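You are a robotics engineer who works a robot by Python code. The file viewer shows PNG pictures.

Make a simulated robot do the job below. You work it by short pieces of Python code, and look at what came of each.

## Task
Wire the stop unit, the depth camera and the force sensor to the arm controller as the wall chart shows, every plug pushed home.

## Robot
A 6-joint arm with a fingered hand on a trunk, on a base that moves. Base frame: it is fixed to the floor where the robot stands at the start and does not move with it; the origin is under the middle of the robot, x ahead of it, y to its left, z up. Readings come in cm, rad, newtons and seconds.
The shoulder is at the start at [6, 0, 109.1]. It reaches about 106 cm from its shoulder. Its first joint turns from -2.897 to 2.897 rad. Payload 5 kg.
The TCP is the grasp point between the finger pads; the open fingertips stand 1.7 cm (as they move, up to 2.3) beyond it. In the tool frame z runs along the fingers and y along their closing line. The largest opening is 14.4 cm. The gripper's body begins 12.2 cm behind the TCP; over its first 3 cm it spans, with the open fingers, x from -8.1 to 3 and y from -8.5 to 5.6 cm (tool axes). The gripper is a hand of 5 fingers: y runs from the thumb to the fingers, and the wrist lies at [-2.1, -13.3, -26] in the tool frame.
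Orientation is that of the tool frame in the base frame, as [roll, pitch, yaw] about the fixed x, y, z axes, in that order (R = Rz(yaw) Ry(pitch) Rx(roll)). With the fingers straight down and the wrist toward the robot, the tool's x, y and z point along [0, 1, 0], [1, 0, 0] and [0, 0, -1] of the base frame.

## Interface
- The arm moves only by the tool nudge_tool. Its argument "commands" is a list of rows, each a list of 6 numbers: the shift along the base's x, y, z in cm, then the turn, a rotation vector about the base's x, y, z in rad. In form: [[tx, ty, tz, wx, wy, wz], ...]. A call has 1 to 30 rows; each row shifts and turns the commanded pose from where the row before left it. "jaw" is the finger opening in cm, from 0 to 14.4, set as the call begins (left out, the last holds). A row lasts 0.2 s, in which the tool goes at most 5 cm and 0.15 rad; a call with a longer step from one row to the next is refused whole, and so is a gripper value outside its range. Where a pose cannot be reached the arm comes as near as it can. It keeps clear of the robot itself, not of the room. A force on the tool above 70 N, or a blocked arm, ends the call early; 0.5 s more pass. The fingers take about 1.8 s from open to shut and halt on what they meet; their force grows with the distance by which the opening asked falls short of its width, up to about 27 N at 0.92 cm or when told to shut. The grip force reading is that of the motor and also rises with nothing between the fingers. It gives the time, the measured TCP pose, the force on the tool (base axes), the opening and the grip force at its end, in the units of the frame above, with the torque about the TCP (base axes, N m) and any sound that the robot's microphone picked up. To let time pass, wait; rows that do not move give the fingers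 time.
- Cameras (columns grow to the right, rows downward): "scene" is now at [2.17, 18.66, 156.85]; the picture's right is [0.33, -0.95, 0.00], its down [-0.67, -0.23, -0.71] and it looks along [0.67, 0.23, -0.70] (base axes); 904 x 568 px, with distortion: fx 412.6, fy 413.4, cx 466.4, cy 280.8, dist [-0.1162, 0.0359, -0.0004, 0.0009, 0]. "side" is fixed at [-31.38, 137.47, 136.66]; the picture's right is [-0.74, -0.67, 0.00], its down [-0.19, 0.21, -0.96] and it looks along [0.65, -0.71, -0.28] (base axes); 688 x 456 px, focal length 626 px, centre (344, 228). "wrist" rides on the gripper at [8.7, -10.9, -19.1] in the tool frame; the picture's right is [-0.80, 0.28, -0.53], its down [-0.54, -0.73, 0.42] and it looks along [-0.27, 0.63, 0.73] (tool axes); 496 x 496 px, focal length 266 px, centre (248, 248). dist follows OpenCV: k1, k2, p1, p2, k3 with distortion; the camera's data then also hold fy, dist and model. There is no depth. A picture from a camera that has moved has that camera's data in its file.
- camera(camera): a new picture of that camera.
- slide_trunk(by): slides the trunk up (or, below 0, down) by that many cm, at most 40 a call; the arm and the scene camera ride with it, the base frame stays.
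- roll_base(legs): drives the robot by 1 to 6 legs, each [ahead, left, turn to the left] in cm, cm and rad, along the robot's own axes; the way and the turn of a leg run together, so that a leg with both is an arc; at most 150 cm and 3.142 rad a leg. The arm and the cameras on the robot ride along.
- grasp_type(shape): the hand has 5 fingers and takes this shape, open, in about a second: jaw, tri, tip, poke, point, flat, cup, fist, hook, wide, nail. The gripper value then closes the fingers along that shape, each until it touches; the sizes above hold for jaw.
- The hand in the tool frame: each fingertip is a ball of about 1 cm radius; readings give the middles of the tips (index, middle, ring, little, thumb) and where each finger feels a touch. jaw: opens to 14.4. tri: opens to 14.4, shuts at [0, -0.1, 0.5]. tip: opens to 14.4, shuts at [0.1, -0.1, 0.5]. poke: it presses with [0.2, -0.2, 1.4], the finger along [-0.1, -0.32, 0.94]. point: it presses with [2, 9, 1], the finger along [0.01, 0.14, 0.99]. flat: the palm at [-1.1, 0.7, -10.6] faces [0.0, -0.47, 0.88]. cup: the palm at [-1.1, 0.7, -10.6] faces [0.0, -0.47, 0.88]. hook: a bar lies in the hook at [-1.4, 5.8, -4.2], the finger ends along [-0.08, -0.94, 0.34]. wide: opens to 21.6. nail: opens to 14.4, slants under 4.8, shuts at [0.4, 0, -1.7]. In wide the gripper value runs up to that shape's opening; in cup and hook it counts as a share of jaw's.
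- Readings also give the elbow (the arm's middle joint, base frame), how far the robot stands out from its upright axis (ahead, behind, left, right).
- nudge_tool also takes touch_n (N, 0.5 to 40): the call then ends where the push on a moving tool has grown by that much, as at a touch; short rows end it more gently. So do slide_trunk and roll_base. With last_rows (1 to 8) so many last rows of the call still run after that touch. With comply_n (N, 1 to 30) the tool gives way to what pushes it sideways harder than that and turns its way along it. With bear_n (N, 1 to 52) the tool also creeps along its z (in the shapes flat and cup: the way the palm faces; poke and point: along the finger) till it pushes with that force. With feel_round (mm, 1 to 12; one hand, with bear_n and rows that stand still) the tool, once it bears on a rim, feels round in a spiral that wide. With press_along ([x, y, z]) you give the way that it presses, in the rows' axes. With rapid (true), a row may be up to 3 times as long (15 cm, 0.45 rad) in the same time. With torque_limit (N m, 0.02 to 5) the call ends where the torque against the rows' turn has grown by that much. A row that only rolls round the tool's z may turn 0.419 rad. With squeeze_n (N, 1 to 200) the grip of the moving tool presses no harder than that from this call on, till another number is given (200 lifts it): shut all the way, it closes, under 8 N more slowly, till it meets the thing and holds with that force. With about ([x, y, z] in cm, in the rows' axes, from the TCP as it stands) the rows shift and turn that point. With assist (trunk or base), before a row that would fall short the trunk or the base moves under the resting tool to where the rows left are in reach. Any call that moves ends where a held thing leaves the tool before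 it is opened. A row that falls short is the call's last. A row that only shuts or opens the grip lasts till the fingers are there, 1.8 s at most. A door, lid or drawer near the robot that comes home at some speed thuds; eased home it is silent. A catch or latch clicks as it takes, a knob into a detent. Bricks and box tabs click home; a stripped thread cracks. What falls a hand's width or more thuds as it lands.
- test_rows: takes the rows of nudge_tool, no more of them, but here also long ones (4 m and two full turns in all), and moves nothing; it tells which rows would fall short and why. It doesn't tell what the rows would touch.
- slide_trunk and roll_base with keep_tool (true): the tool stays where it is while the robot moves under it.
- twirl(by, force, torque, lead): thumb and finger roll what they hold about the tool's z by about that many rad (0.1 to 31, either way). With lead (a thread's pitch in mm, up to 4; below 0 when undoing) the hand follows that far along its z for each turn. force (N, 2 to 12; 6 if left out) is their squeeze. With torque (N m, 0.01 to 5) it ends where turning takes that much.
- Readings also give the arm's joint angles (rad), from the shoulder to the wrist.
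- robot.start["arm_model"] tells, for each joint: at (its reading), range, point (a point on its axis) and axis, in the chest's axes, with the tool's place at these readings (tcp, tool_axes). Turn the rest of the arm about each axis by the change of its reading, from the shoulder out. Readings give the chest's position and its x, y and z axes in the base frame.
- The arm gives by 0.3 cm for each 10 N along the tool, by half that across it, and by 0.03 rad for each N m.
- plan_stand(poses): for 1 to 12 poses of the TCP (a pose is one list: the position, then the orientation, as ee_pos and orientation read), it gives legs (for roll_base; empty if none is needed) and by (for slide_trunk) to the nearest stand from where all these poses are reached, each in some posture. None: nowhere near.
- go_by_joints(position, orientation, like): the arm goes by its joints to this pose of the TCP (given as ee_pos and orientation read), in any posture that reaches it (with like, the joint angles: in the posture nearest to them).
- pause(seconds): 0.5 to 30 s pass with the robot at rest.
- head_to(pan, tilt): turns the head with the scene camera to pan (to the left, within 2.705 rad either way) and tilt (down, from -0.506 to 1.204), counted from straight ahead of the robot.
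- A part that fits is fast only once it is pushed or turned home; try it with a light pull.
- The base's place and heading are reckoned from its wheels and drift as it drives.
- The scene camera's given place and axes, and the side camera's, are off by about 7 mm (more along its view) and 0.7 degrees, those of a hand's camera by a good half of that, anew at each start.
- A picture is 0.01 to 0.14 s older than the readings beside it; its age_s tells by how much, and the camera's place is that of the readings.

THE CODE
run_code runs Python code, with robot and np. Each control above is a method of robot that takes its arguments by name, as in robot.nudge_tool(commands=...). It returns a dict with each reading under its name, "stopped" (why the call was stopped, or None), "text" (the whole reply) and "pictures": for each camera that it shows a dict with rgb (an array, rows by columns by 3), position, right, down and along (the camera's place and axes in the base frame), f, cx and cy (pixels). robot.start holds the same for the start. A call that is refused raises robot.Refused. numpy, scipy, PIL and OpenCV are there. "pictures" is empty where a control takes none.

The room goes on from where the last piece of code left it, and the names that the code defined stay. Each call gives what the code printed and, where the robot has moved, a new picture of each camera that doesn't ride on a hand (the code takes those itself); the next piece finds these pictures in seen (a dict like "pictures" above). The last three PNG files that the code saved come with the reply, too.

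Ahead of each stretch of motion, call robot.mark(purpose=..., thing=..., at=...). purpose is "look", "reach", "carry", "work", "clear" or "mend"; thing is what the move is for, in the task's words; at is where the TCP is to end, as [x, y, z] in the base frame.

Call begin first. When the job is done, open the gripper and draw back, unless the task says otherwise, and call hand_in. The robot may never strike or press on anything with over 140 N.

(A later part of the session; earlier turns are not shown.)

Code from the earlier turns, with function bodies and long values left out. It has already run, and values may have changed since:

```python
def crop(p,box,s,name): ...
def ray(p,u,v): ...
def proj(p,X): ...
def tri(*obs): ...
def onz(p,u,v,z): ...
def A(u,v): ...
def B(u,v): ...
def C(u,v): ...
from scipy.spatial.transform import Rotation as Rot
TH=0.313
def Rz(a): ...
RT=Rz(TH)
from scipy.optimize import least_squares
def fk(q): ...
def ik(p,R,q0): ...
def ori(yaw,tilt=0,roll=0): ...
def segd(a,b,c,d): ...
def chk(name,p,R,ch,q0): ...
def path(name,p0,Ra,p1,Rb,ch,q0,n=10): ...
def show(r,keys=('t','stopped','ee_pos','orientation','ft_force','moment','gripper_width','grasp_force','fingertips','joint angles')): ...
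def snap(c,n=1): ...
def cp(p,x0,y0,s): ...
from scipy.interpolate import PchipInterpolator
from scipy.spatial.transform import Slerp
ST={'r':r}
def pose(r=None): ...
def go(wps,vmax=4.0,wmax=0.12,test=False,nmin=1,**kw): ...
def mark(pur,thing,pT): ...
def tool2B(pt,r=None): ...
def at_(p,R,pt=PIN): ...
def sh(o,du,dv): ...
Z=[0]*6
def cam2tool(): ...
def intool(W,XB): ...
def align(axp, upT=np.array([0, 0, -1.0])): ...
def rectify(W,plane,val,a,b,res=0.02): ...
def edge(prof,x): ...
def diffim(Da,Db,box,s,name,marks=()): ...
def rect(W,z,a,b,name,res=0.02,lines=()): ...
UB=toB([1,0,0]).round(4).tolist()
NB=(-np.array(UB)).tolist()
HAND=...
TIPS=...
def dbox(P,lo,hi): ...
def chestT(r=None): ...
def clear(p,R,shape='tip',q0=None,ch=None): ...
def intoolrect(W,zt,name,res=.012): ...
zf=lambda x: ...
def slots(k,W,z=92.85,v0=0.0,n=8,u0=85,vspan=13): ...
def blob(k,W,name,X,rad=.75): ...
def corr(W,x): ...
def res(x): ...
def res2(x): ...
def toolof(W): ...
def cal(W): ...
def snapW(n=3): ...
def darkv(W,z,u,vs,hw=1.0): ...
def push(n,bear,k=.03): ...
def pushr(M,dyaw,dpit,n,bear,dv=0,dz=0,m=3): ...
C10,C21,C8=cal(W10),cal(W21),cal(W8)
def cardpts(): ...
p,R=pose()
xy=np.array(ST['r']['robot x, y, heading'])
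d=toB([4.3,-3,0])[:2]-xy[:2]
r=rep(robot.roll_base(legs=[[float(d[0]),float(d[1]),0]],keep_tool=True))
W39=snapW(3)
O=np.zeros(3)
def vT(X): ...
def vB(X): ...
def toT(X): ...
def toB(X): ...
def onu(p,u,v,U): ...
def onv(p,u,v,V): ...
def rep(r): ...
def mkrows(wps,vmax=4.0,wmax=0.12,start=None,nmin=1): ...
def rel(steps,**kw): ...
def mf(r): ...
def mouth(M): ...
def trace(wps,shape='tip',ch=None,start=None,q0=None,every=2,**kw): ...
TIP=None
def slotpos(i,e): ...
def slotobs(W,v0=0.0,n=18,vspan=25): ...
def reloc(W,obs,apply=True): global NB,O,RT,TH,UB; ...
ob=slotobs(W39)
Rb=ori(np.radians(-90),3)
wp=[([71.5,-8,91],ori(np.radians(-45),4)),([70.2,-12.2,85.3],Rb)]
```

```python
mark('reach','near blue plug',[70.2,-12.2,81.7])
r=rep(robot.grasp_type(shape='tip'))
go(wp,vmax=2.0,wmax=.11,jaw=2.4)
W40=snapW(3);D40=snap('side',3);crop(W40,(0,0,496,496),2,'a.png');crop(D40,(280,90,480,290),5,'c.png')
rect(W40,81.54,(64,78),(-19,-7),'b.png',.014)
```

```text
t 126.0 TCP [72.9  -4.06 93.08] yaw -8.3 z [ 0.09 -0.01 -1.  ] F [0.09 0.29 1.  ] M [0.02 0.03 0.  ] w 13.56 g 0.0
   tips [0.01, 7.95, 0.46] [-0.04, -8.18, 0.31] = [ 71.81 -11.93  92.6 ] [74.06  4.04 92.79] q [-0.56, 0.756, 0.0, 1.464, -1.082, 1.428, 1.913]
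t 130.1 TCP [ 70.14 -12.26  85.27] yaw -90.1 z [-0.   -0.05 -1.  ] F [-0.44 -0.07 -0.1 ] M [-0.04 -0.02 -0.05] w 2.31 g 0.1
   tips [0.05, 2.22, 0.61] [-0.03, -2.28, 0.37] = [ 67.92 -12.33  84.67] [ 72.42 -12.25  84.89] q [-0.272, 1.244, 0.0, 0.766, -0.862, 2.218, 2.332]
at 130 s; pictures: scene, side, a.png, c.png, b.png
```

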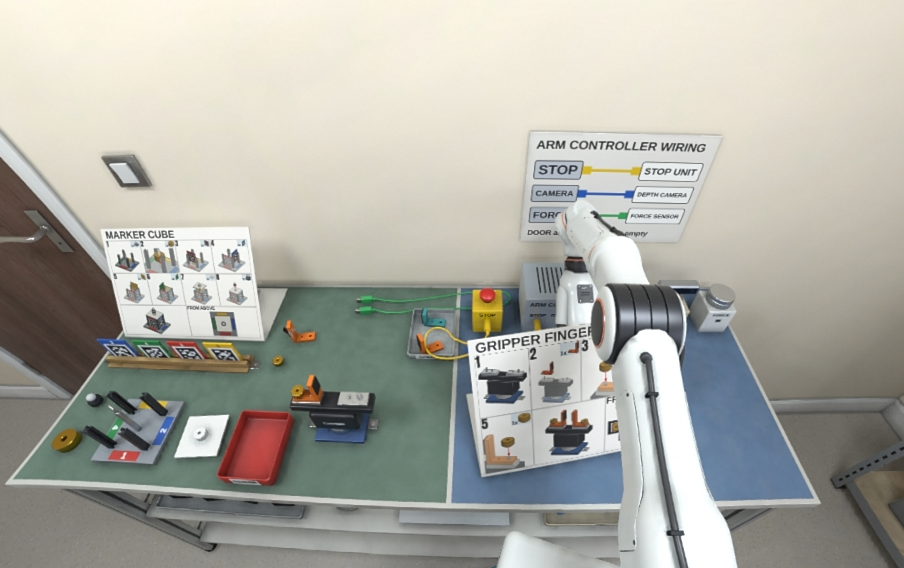

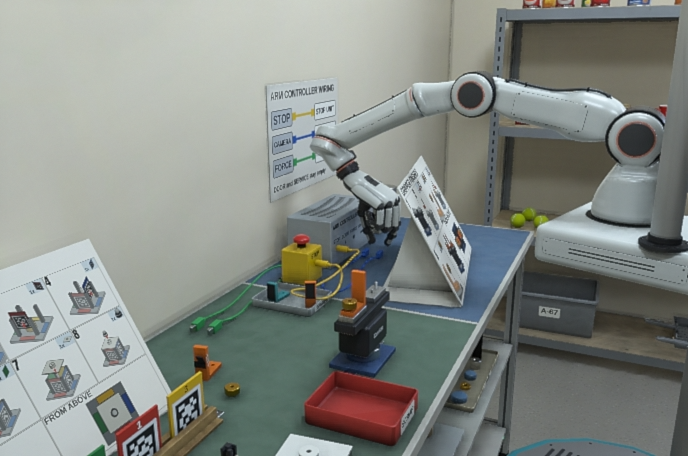

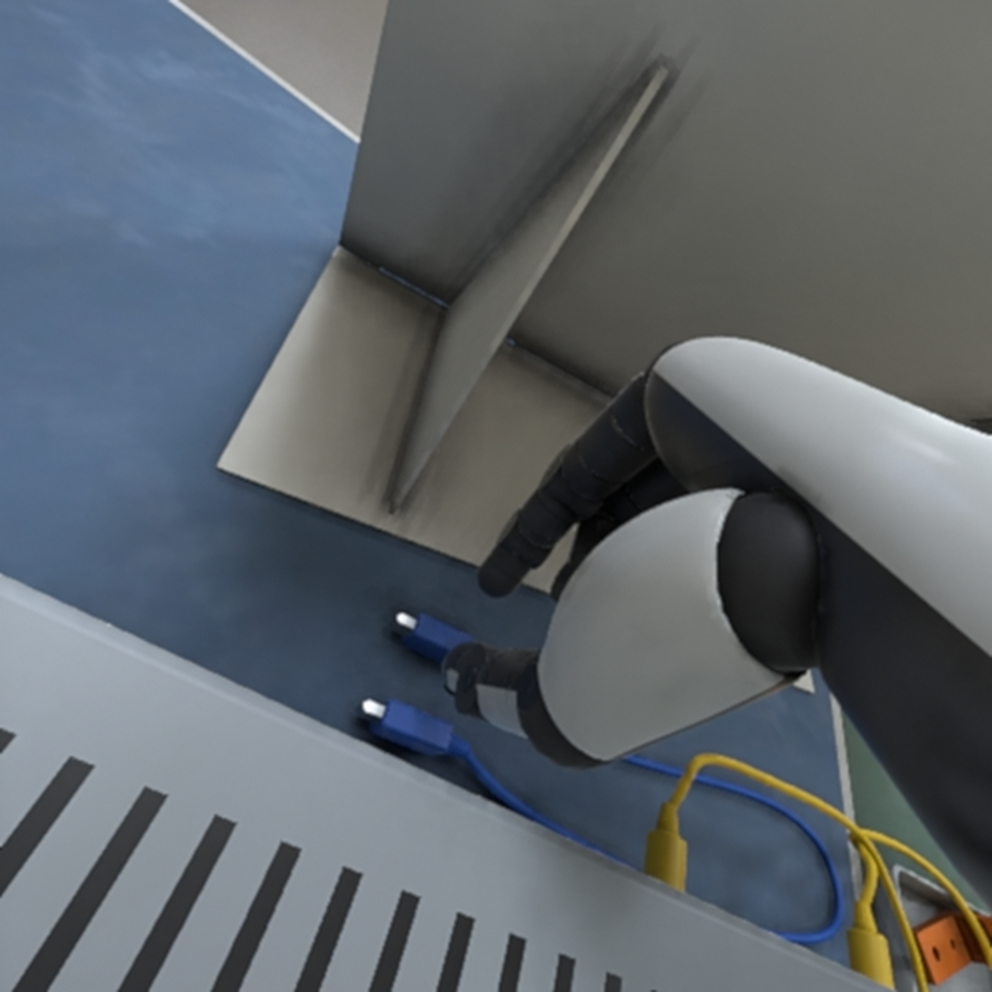

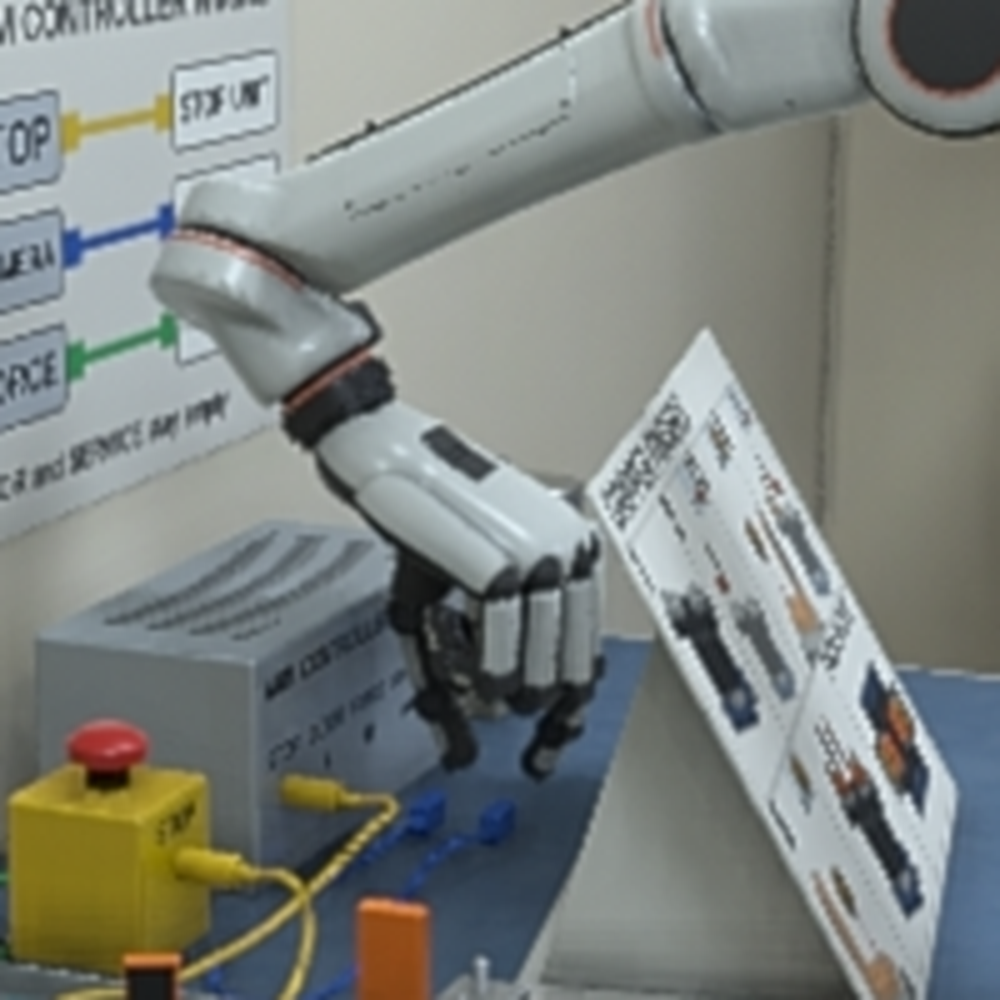

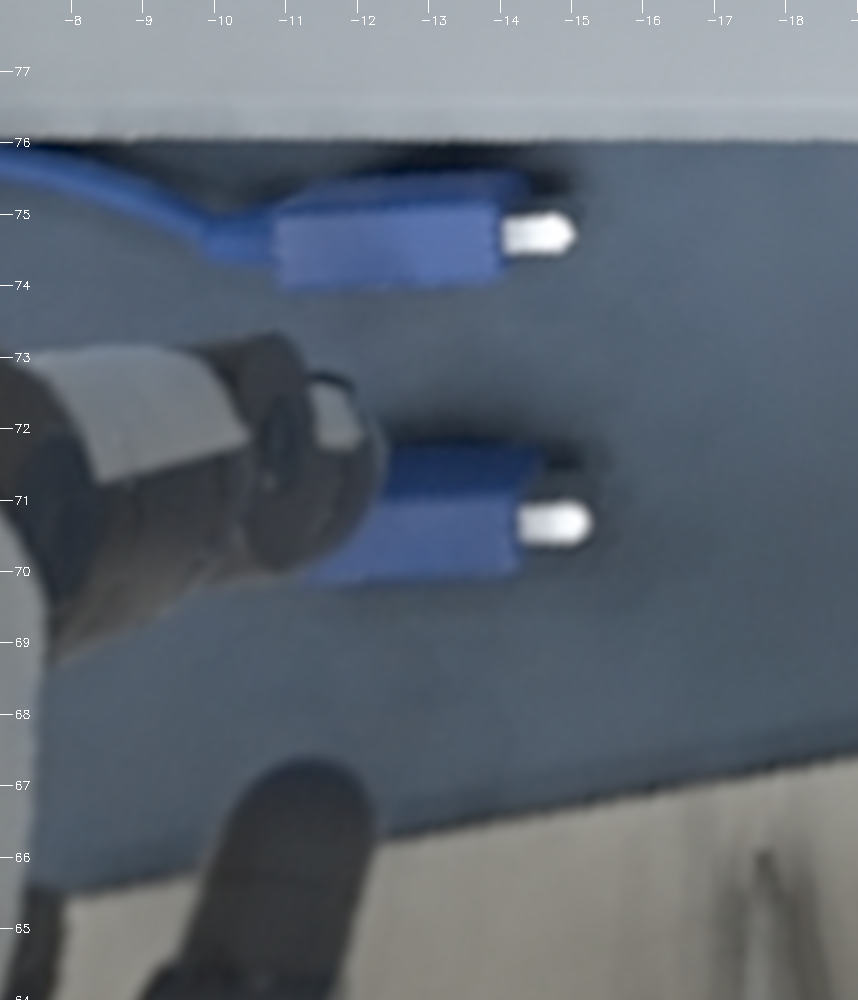

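```python
mark('work','lay the near blue plug flat',[68,-12.5,82.8])
p,R=pose()
go([([70.2,-12.45,83.2],R),([70.15,-12.5,81.8],R)],vmax=.5,touch_n=3)
assert ST['r']['stopped'] is None or pose()[0][2]<82
r=rel([[-.2,0,0.03],[-.25,0,.25],[-.3,0,.28],[-.32,0,.2],[-.33,0,.15],[-.3,0,.1],[-.3,0,.05],[-.25,0,0]])
W41=snapW(3);D41=snap('side',3);crop(D41,(352,230,402,270),22,'c.png')
rect(W41,81.24,(63,78),(-19,-7),'b.png',.014)
```

```text
t 132.1 TCP [ 70.21 -12.39  81.91] yaw -90.1 z [-0.   -0.05 -1.  ] F [-0.03  0.22  0.3 ] M [-0.04 -0.03  0.01] w 2.31 g 0.1
   tips [0.05, 2.22, 0.61] [-0.03, -2.28, 0.37] = [ 67.99 -12.47  81.31] [ 72.49 -12.39  81.53] q [-0.269, 1.316, 0.0, 0.721, -0.84, 2.176, 2.356]
t 134.1 TCP [ 67.72 -12.39  82.85] yaw -90.0 z [ 0.   -0.06 -1.  ] F [ 0.58 -0.5   0.3 ] M [ 0.02 -0.02 -0.02] w 2.31 g 0.1
   tips [0.05, 2.22, 0.61] [-0.03, -2.28, 0.37] = [ 65.5  -12.47  82.24] [ 70.   -12.38  82.48] q [-0.269, 1.187, 0.0, 0.939, -0.757, 2.037, 2.443]
at 134 s; pictures: scene, side, c.png, b.png
```

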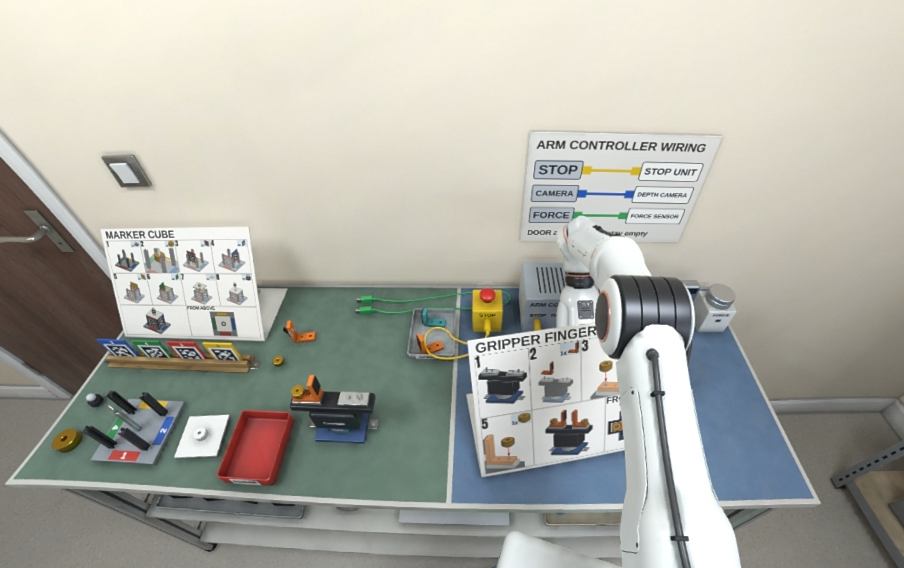

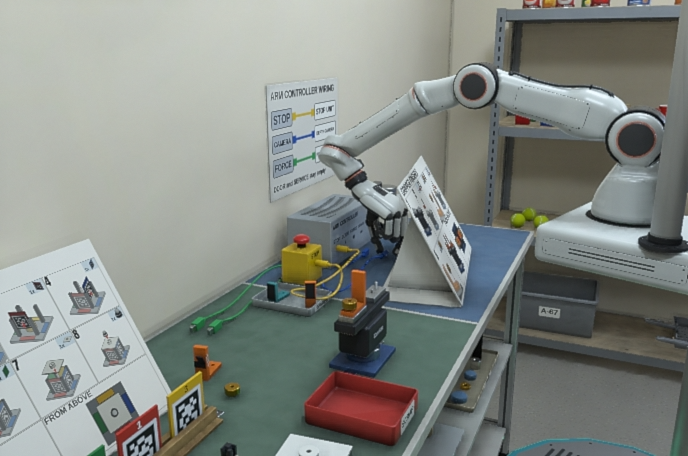

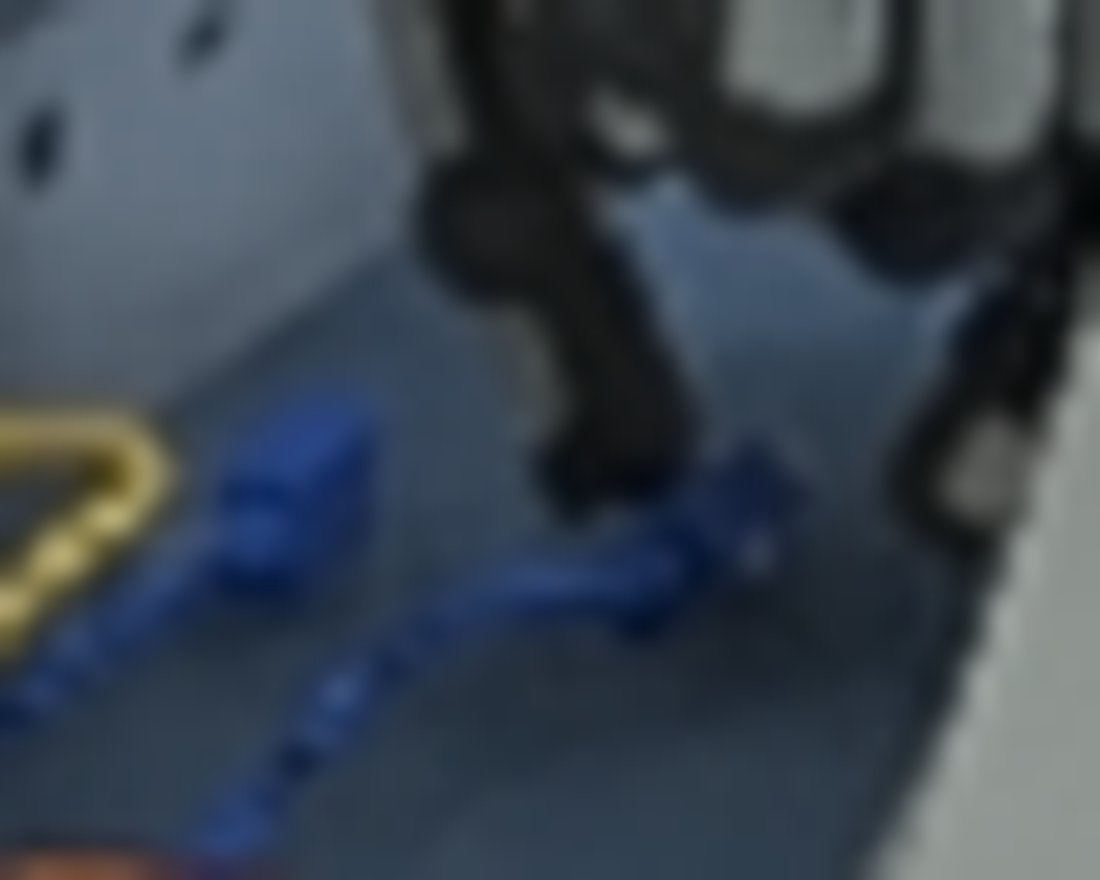

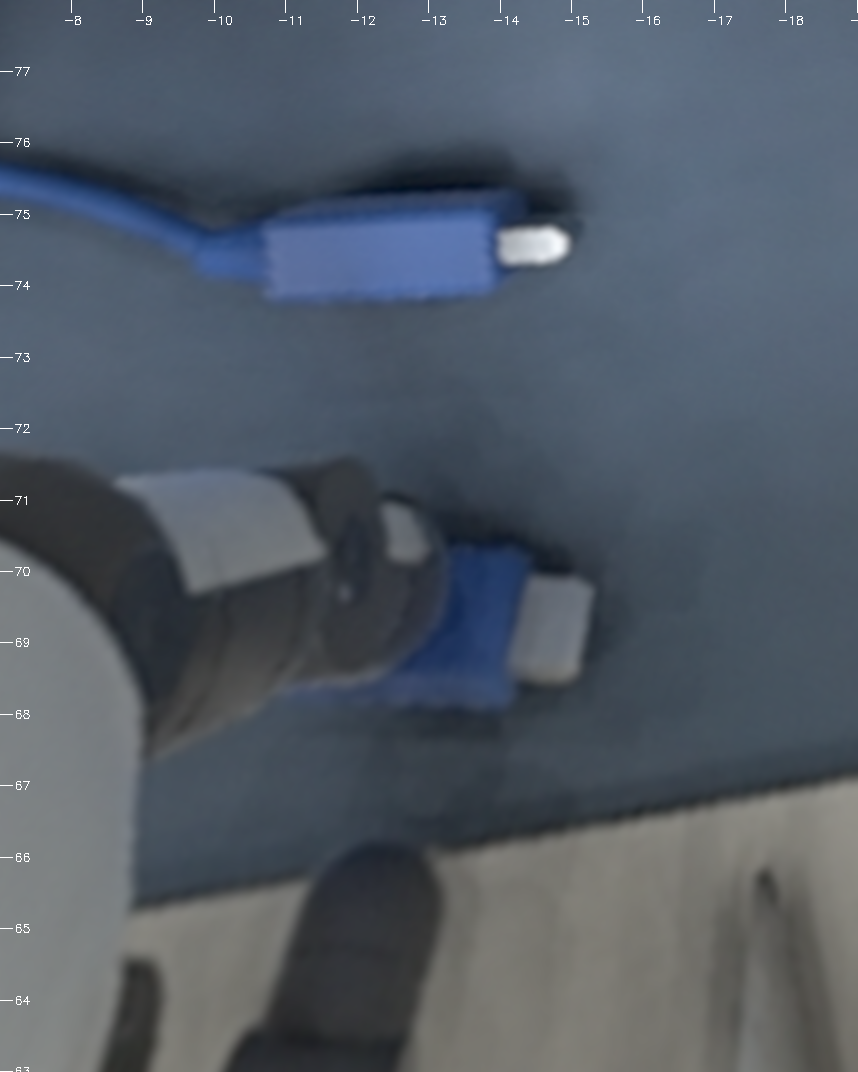

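```python
r=rel([[-.3,0,-.03],[-.3,0,-.07]])
W42=snapW(3);D42=snap('side',3);crop(D42,(352,230,402,270),22,'c.png')
rect(W42,81.24,(63,78),(-19,-7),'b.png',.014)
```

```text
t 135.1 TCP [ 67.2  -12.44  82.89] yaw -90.0 z [ 0.   -0.05 -1.  ] F [0.68 0.83 0.1 ] M [ 0.03 -0.04  0.02] w 2.33 g 0.1
   tips [0.05, 2.22, 0.61] [-0.03, -2.28, 0.37] = [ 64.98 -12.53  82.28] [ 69.48 -12.43  82.52] q [-0.267, 1.169, 0.0, 0.976, -0.744, 2.009, 2.459]
at 135 s; pictures: scene, side, c.png, b.png
```

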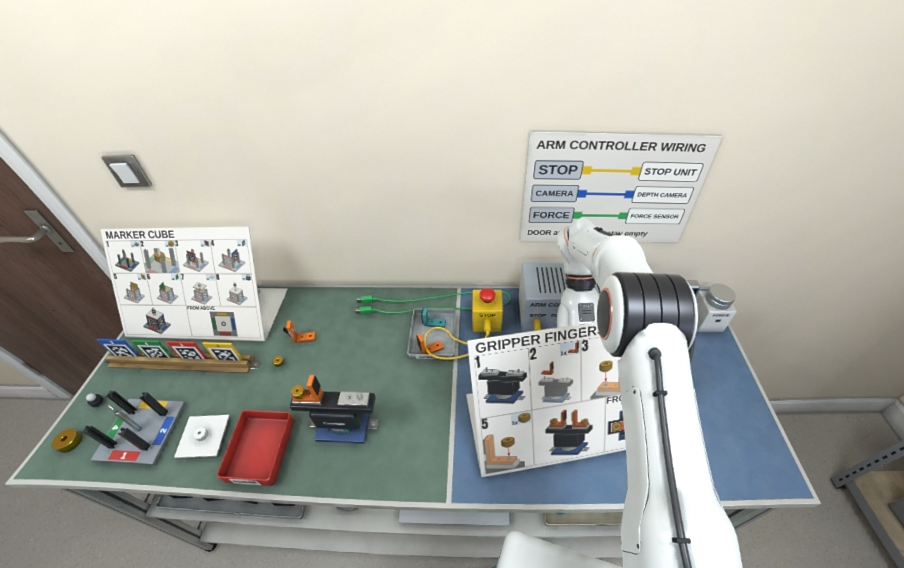

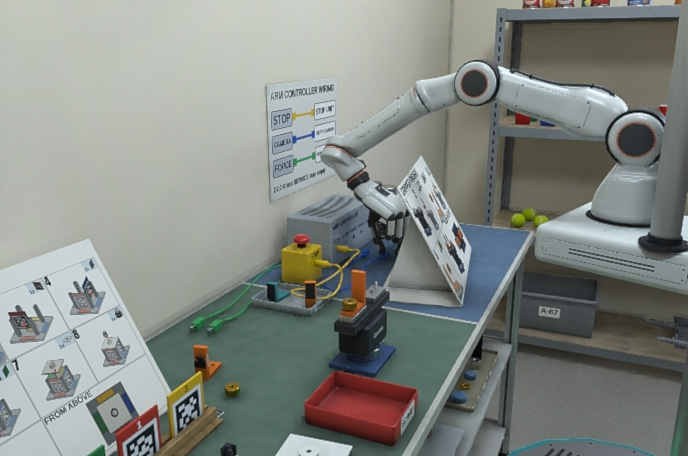

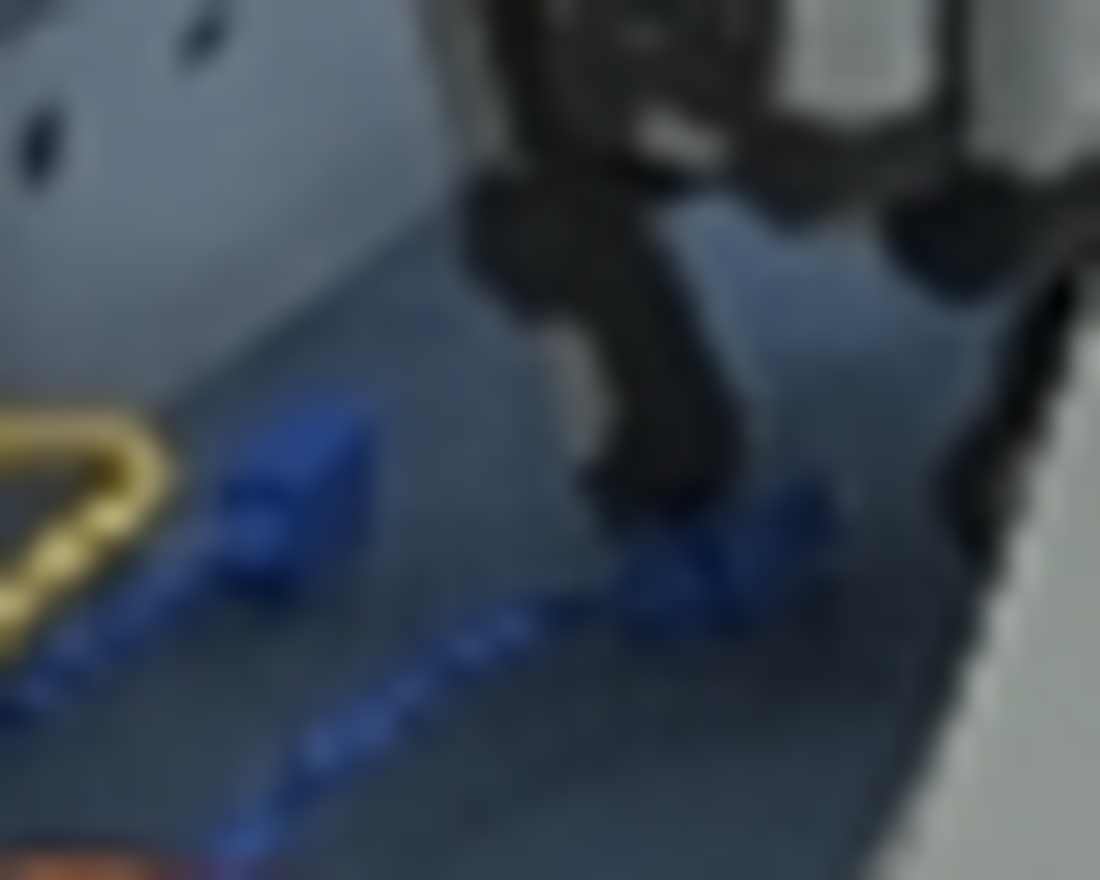

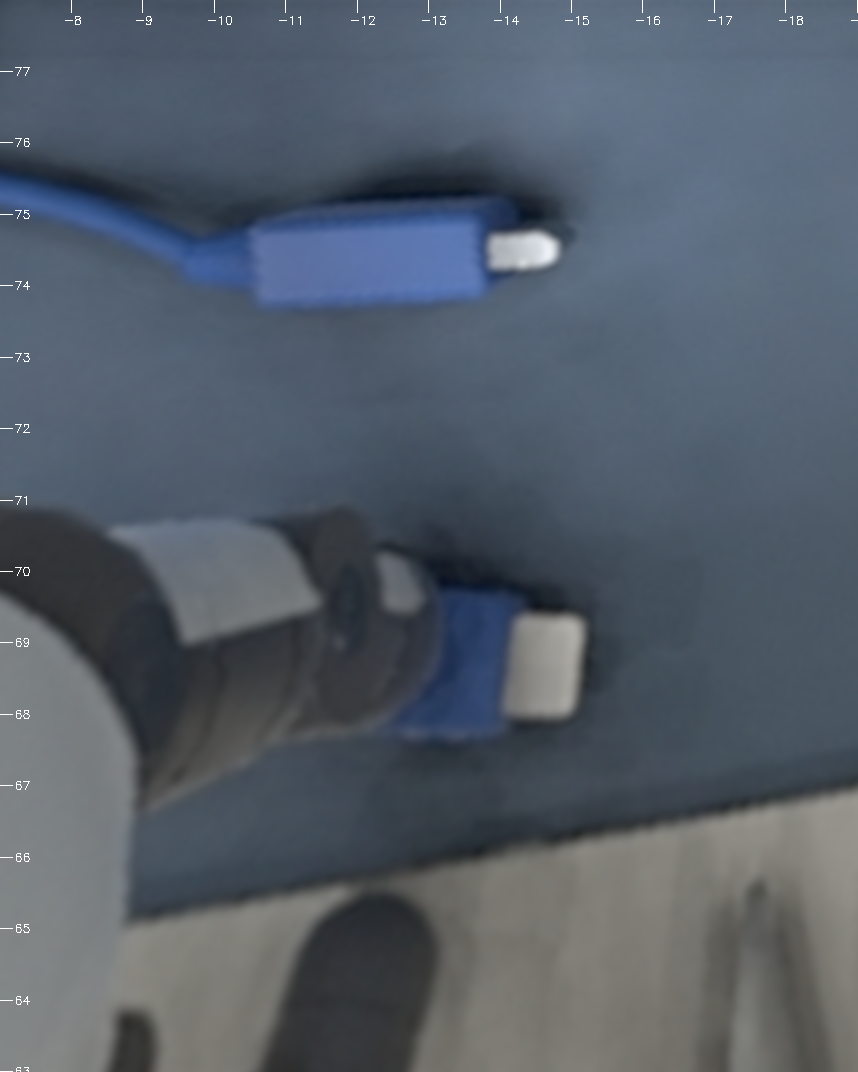

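```python
mark('reach','near blue plug',[68.5,-12.2,81.7])
Rb2=ori(np.radians(-92),3)
go([([68.45,-12.2,82.85],Rb2),([68.5,-12.2,82.1],Rb2)],vmax=.4,jaw=2.7)
r=rel([[0,0,-.12]]*6,touch_n=2.5)
W43=snapW(2)
rect(W43,81.24,(63,78),(-19,-7),'b.png',.014)
```

```text
t 137.0 TCP [ 68.56 -12.28  82.06] yaw -91.8 z [-0.   -0.06 -1.  ] F [ 0.23 -0.6   0.1 ] M [-0.01  0.   -0.01] w 2.67 g 0.1
   tips [0.05, 2.26, 0.58] [0.0, -2.55, 0.39] = [ 66.3  -12.29  81.49] [ 71.11 -12.38  81.66] q [-0.265, 1.239, 0.0, 0.862, -0.764, 2.075, 2.445]
   > touch: [-, -, -, -, [-0.12, -1.48, 0.86]]
t 138.4 TCP [ 68.64 -12.21  81.91] yaw -91.8 z [-0.   -0.06 -1.  ] F [-0.72 -0.61  0.4 ] M [ 0.    0.   -0.03] w 2.66 g 0.0
   tips [0.07, 2.35, 0.57] [0.0, -2.55, 0.39] = [ 66.29 -12.24  81.35] [ 71.19 -12.31  81.51] q [-0.265, 1.248, 0.0, 0.853, -0.764, 2.079, 2.443]
   > touch: [[0.49, 2.47, 1.75], -, -, -, -]
   > stopped in row 4: the force on the tool changed by as much as was asked; the commanded pose now lies on the row's line, as far along as the tool got
at 138 s; pictures: scene, side, b.png
```

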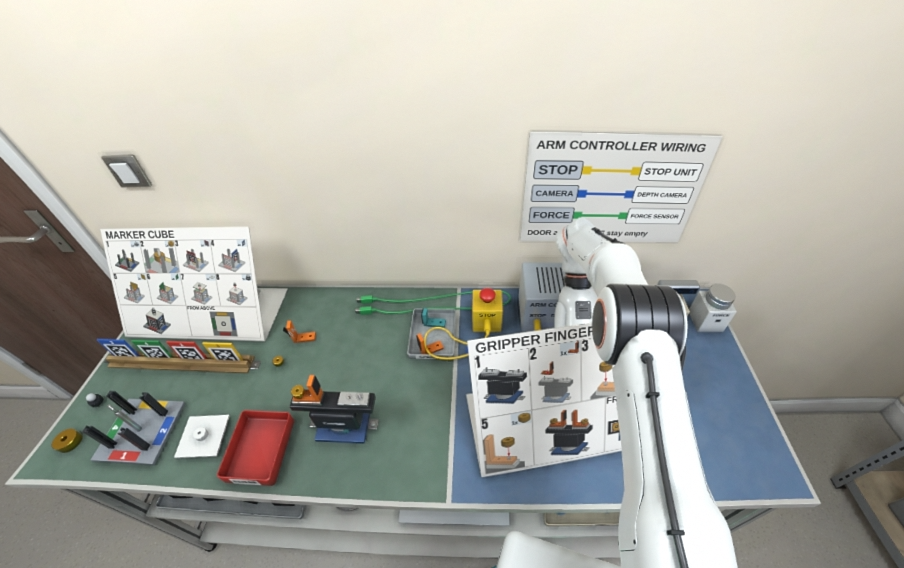

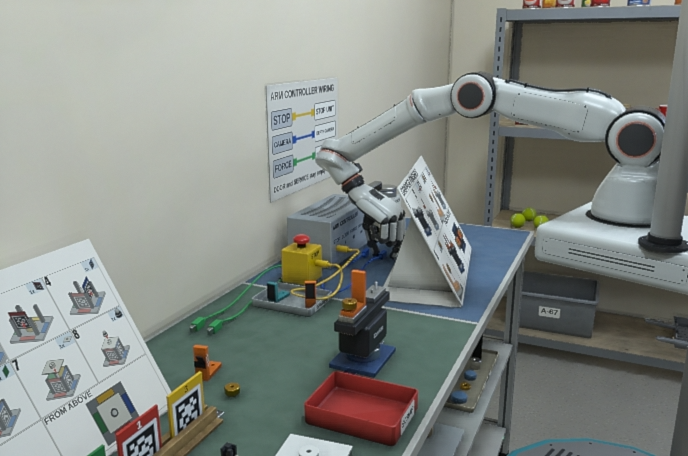

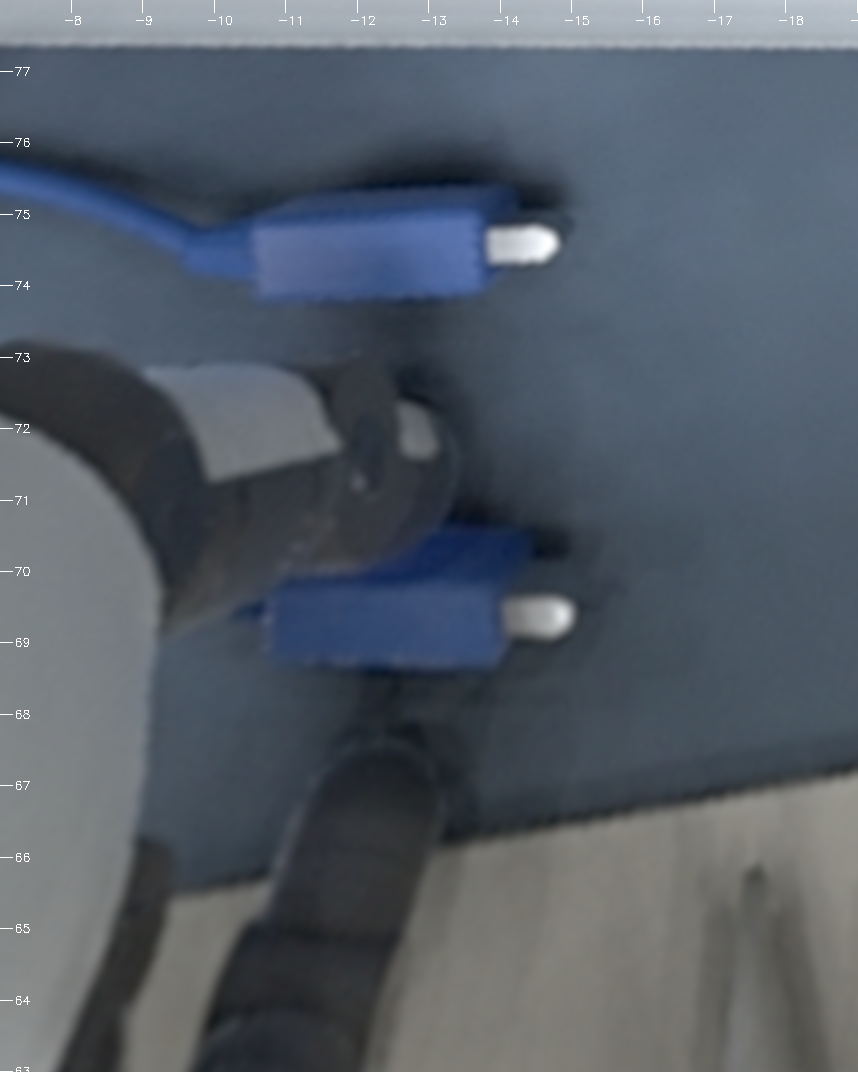

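```python
mark('mend','near blue plug',[69.4,-12.2,81.8])
p,R=pose()
Rq=ori(np.radians(-91),3,-2.5)
go([([69.35,-12.3,81.88],Rq)],vmax=.3,jaw=2.0)
r=rep(robot.nudge_tool(commands=[Z]*3,jaw=0,squeeze_n=6,bear_n=1.5,press_along=[0,0,-1]))
W44=snapW(2);rect(W44,81.54,(63,78),(-19,-7),'b.png',.014)
```

```text
t 139.9 TCP [ 69.23 -12.23  81.85] yaw -91.2 z [-0.04 -0.05 -1.  ] F [ 0.14  1.11 -0.3 ] M [ 0.03 -0.03 -0.01] w 1.95 g 4.3
   tips [0.23, 1.38, 0.39] [0.11, -1.55, 0.19] = [ 67.83 -12.44  81.52] [ 70.76 -12.38  81.61] q [-0.265, 1.335, 0.0, 0.7, -0.866, 2.243, 2.33]
   > touch: [[0.02, 0.54, 0.4], -, -, -, [0.06, -0.66, 0.29]]
t 141.0 TCP [ 69.31 -12.29  81.63] yaw -91.2 z [-0.04 -0.05 -1.  ] F [-0.88 -0.46  1.8 ] M [-0.03  0.04  0.04] w 1.78 g 6.2
   tips [0.09, 1.49, 0.48] [0.11, -1.45, 0.26] = [ 67.8  -12.37  81.21] [ 70.75 -12.44  81.32] q [-0.265, 1.34, 0.0, 0.691, -0.869, 2.246, 2.327]
   > touch: [[0.18, 0.71, 0.42], -, -, -, [0.2, -1.01, 0.64]]
at 141 s; pictures: scene, side, b.png
```

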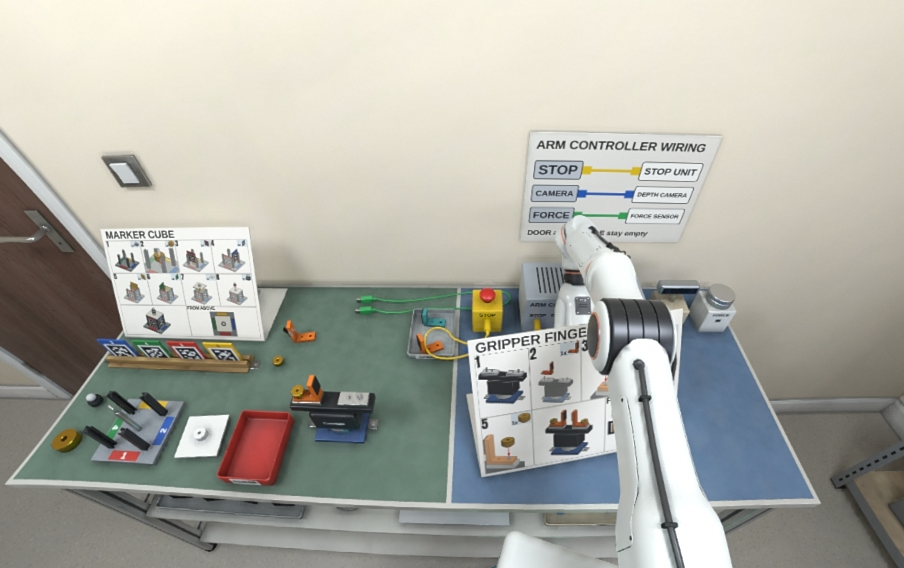

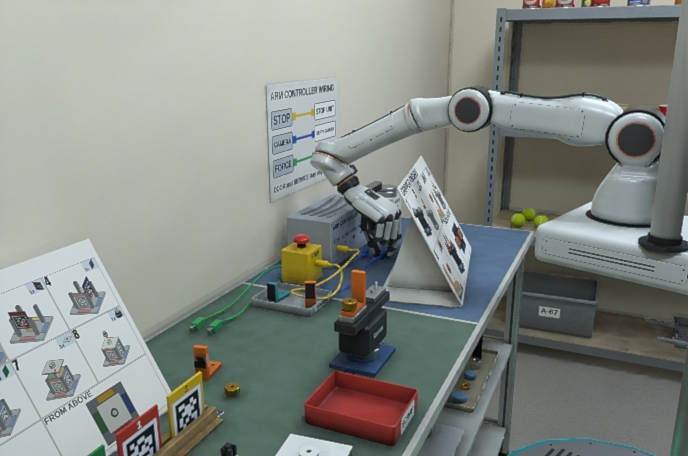

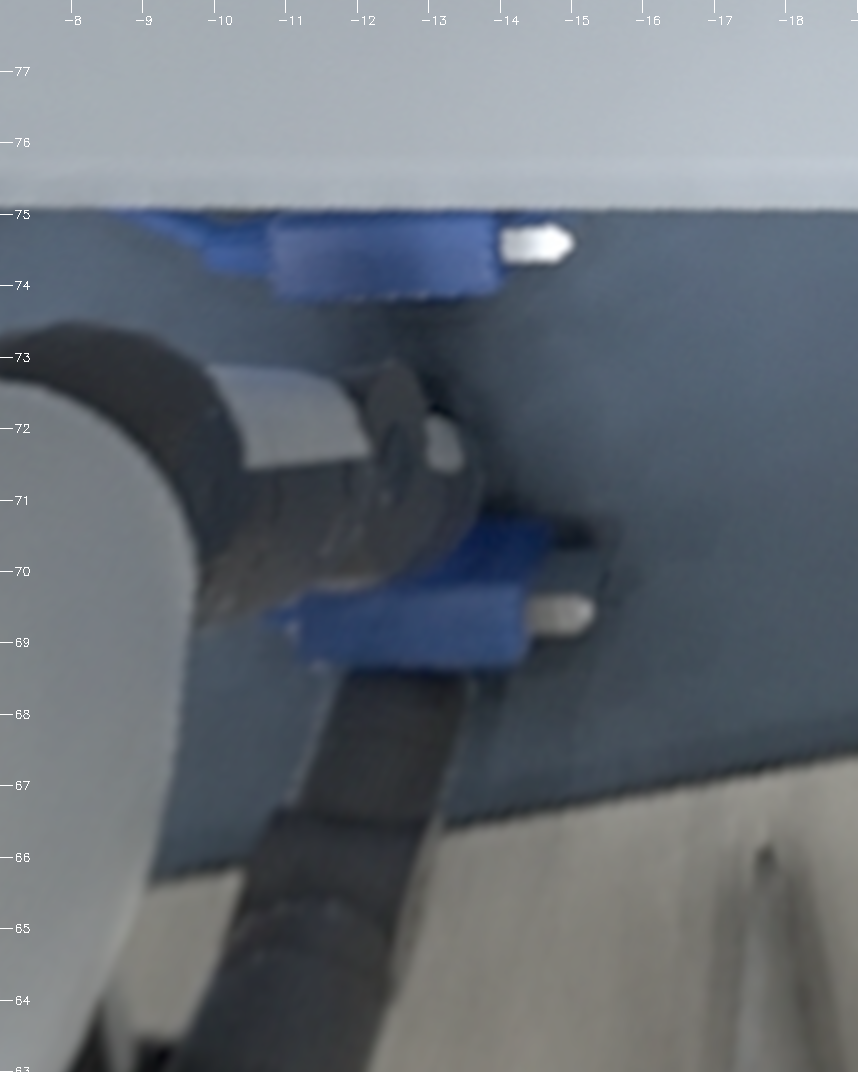

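```python
import inspect
W=snapW(3);S=snap('scene',3);D=snap('side',3)
crop(W,(0,0,496,496),2,'w.png')
crop(S,(250,100,800,450),2.2,'s.png')
crop(D,(200,130,560,370),3,'d.png')
rep(ST['r']);print(ST['r']['text'])
```

```text
t 141.0 TCP [ 69.31 -12.29  81.63] yaw -91.2 z [-0.04 -0.05 -1.  ] F [-0.88 -0.46  1.8 ] M [-0.03  0.04  0.04] w 1.78 g 6.2
   tips [0.09, 1.49, 0.48] [0.11, -1.45, 0.26] = [ 67.8  -12.37  81.21] [ 70.75 -12.44  81.32] q [-0.265, 1.34, 0.0, 0.691, -0.869, 2.246, 2.327]
   > touch: [[0.18, 0.71, 0.42], -, -, -, [0.2, -1.01, 0.64]]
t: 141.0
ee_pos: [69.68, 9.59, 81.63]
orientation: [3.104, -0.05, -1.285]
ft_force: [-0.7, -0.7, 1.8]
mean force: [-0.34, -0.4, 1.79]
moment: [-0.04, 0.03, 0.04]
gripper_width: 1.78
grasp_force: 6.2
shape: tip
fingertips: [[0.09, 1.49, 0.48], [-1.19, -0.25, -8.33], [-3.57, -0.59, -9.26], [-5.36, -0.77, -9.96], [0.11, -1.45, 0.26]]
touch: [[0.18, 0.71, 0.42], -, -, -, [0.2, -1.01, 0.64]]
joint angles: [-0.265, 1.34, 0.0, 0.691, -0.869, 2.246, 2.327]
elbow: [44.88, 7.27, 121.77]
joints allow a turn about the tool's z of: [0.698, -2.793]
trunk travel left (down, up): [-58.5, 0.5]
robot x, y, heading: [4.91, -1.42, -0.013]
stands out: [83.6, 31.9, 31.9, 31.9]
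chest position: [4.97, -1.34, 117.62]
chest axes: [[0.9999, -0.0153, -0.0016], [0.0153, 0.9999, -0.0009], [0.0016, 0.0009, 1.0]]
head pan, tilt: [0.332, 0.782]
at 141 s; pictures: w.png, s.png, d.png
```

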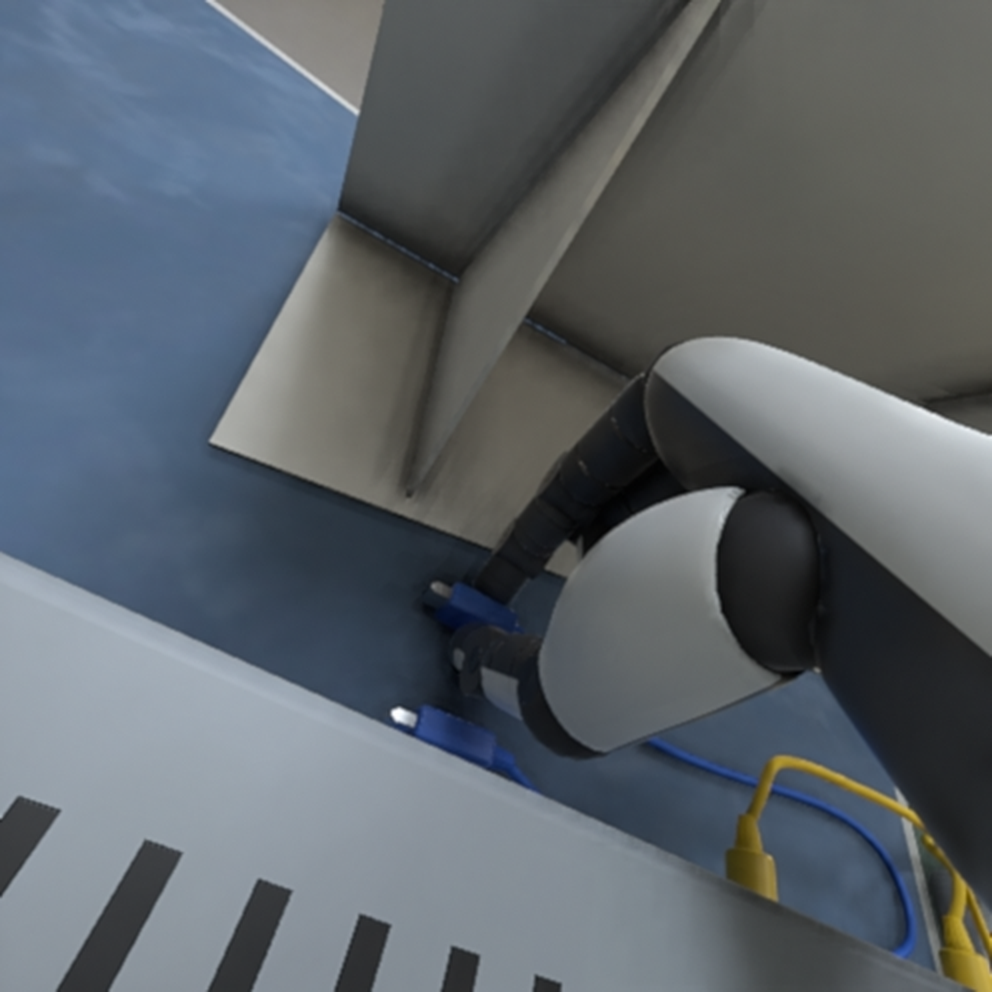

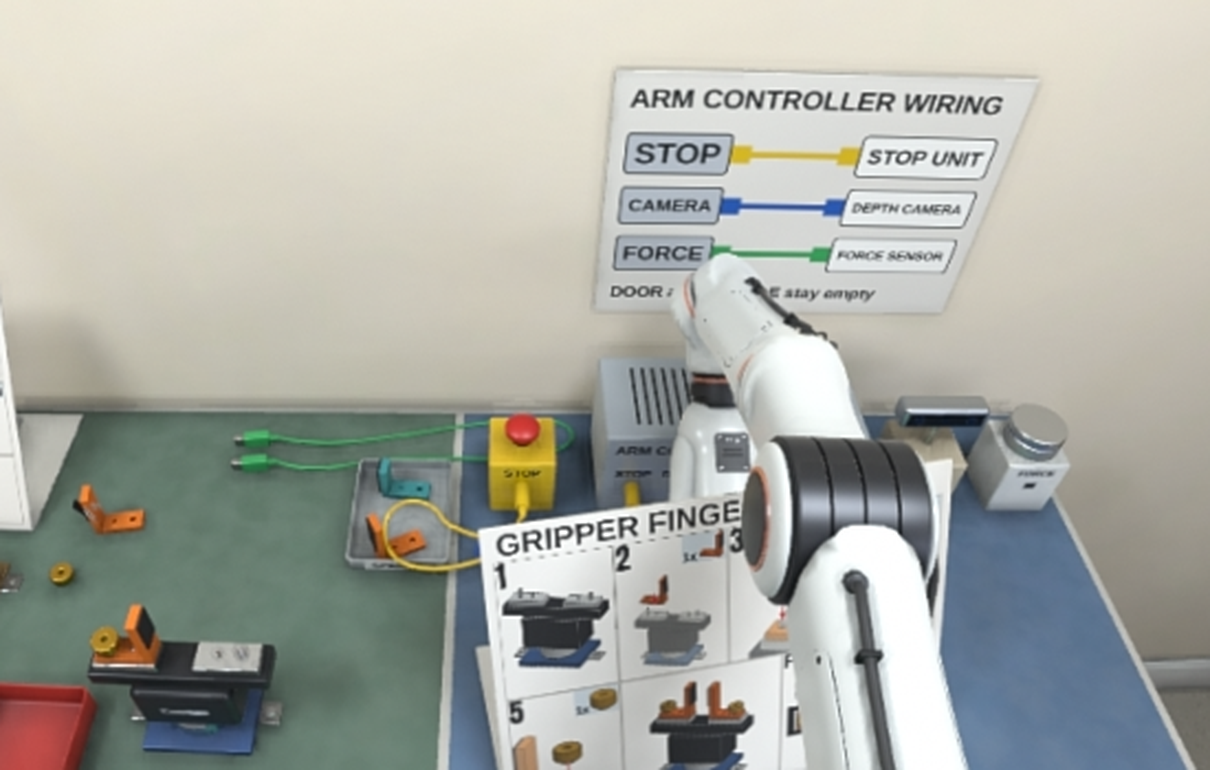

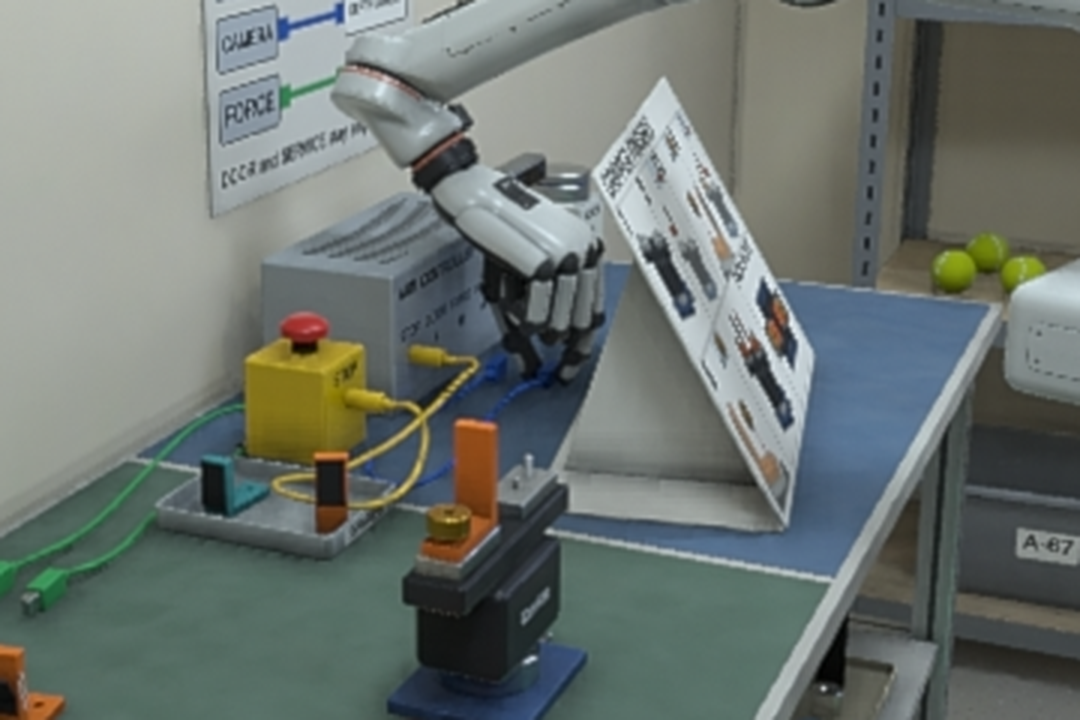

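```python
W=snapW(8)
crop(W,(180,270,290,400),9,'w.png')
rect(W,81.55,(66,77),(-17,-7),'r.png',res=0.011)
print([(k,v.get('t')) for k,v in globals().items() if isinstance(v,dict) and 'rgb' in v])
print(HAND);print(TIPS)
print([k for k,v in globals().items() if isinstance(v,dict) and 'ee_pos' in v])
print(W.keys(), toT(W['position']))
```

```text
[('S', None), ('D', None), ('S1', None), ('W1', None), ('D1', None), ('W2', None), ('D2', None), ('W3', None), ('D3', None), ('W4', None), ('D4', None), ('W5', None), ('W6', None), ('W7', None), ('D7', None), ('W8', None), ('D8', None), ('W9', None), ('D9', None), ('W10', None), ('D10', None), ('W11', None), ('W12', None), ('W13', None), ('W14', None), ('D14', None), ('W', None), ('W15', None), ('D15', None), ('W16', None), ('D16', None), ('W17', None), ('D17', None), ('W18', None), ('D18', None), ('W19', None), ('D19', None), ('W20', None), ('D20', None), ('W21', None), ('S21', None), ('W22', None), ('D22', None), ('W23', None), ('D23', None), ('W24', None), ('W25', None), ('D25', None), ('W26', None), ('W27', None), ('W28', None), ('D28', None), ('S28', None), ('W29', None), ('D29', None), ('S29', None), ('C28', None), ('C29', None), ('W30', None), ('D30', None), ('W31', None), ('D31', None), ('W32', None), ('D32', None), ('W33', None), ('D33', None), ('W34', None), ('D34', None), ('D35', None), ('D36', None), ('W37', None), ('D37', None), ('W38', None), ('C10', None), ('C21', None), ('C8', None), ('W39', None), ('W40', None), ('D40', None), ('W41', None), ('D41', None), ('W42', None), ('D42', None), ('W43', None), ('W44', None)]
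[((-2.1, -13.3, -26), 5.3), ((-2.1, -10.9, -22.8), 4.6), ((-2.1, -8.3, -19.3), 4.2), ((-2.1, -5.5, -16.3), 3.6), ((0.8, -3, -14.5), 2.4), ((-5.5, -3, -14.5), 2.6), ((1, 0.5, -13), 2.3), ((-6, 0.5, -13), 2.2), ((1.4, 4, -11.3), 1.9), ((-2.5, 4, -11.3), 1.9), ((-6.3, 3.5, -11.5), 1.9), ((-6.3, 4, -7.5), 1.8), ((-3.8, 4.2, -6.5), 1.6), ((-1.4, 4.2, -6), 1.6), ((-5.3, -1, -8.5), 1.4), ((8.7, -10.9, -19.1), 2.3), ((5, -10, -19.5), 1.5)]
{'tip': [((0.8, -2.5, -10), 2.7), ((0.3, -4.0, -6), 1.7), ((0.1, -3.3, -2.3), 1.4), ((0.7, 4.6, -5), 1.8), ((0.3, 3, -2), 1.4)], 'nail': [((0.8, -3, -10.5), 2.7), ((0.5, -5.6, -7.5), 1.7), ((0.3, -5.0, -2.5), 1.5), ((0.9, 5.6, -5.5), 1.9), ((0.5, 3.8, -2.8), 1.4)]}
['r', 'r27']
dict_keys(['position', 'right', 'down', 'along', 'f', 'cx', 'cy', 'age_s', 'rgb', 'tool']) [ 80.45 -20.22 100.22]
at 141 s; pictures: w.png, r.png
```

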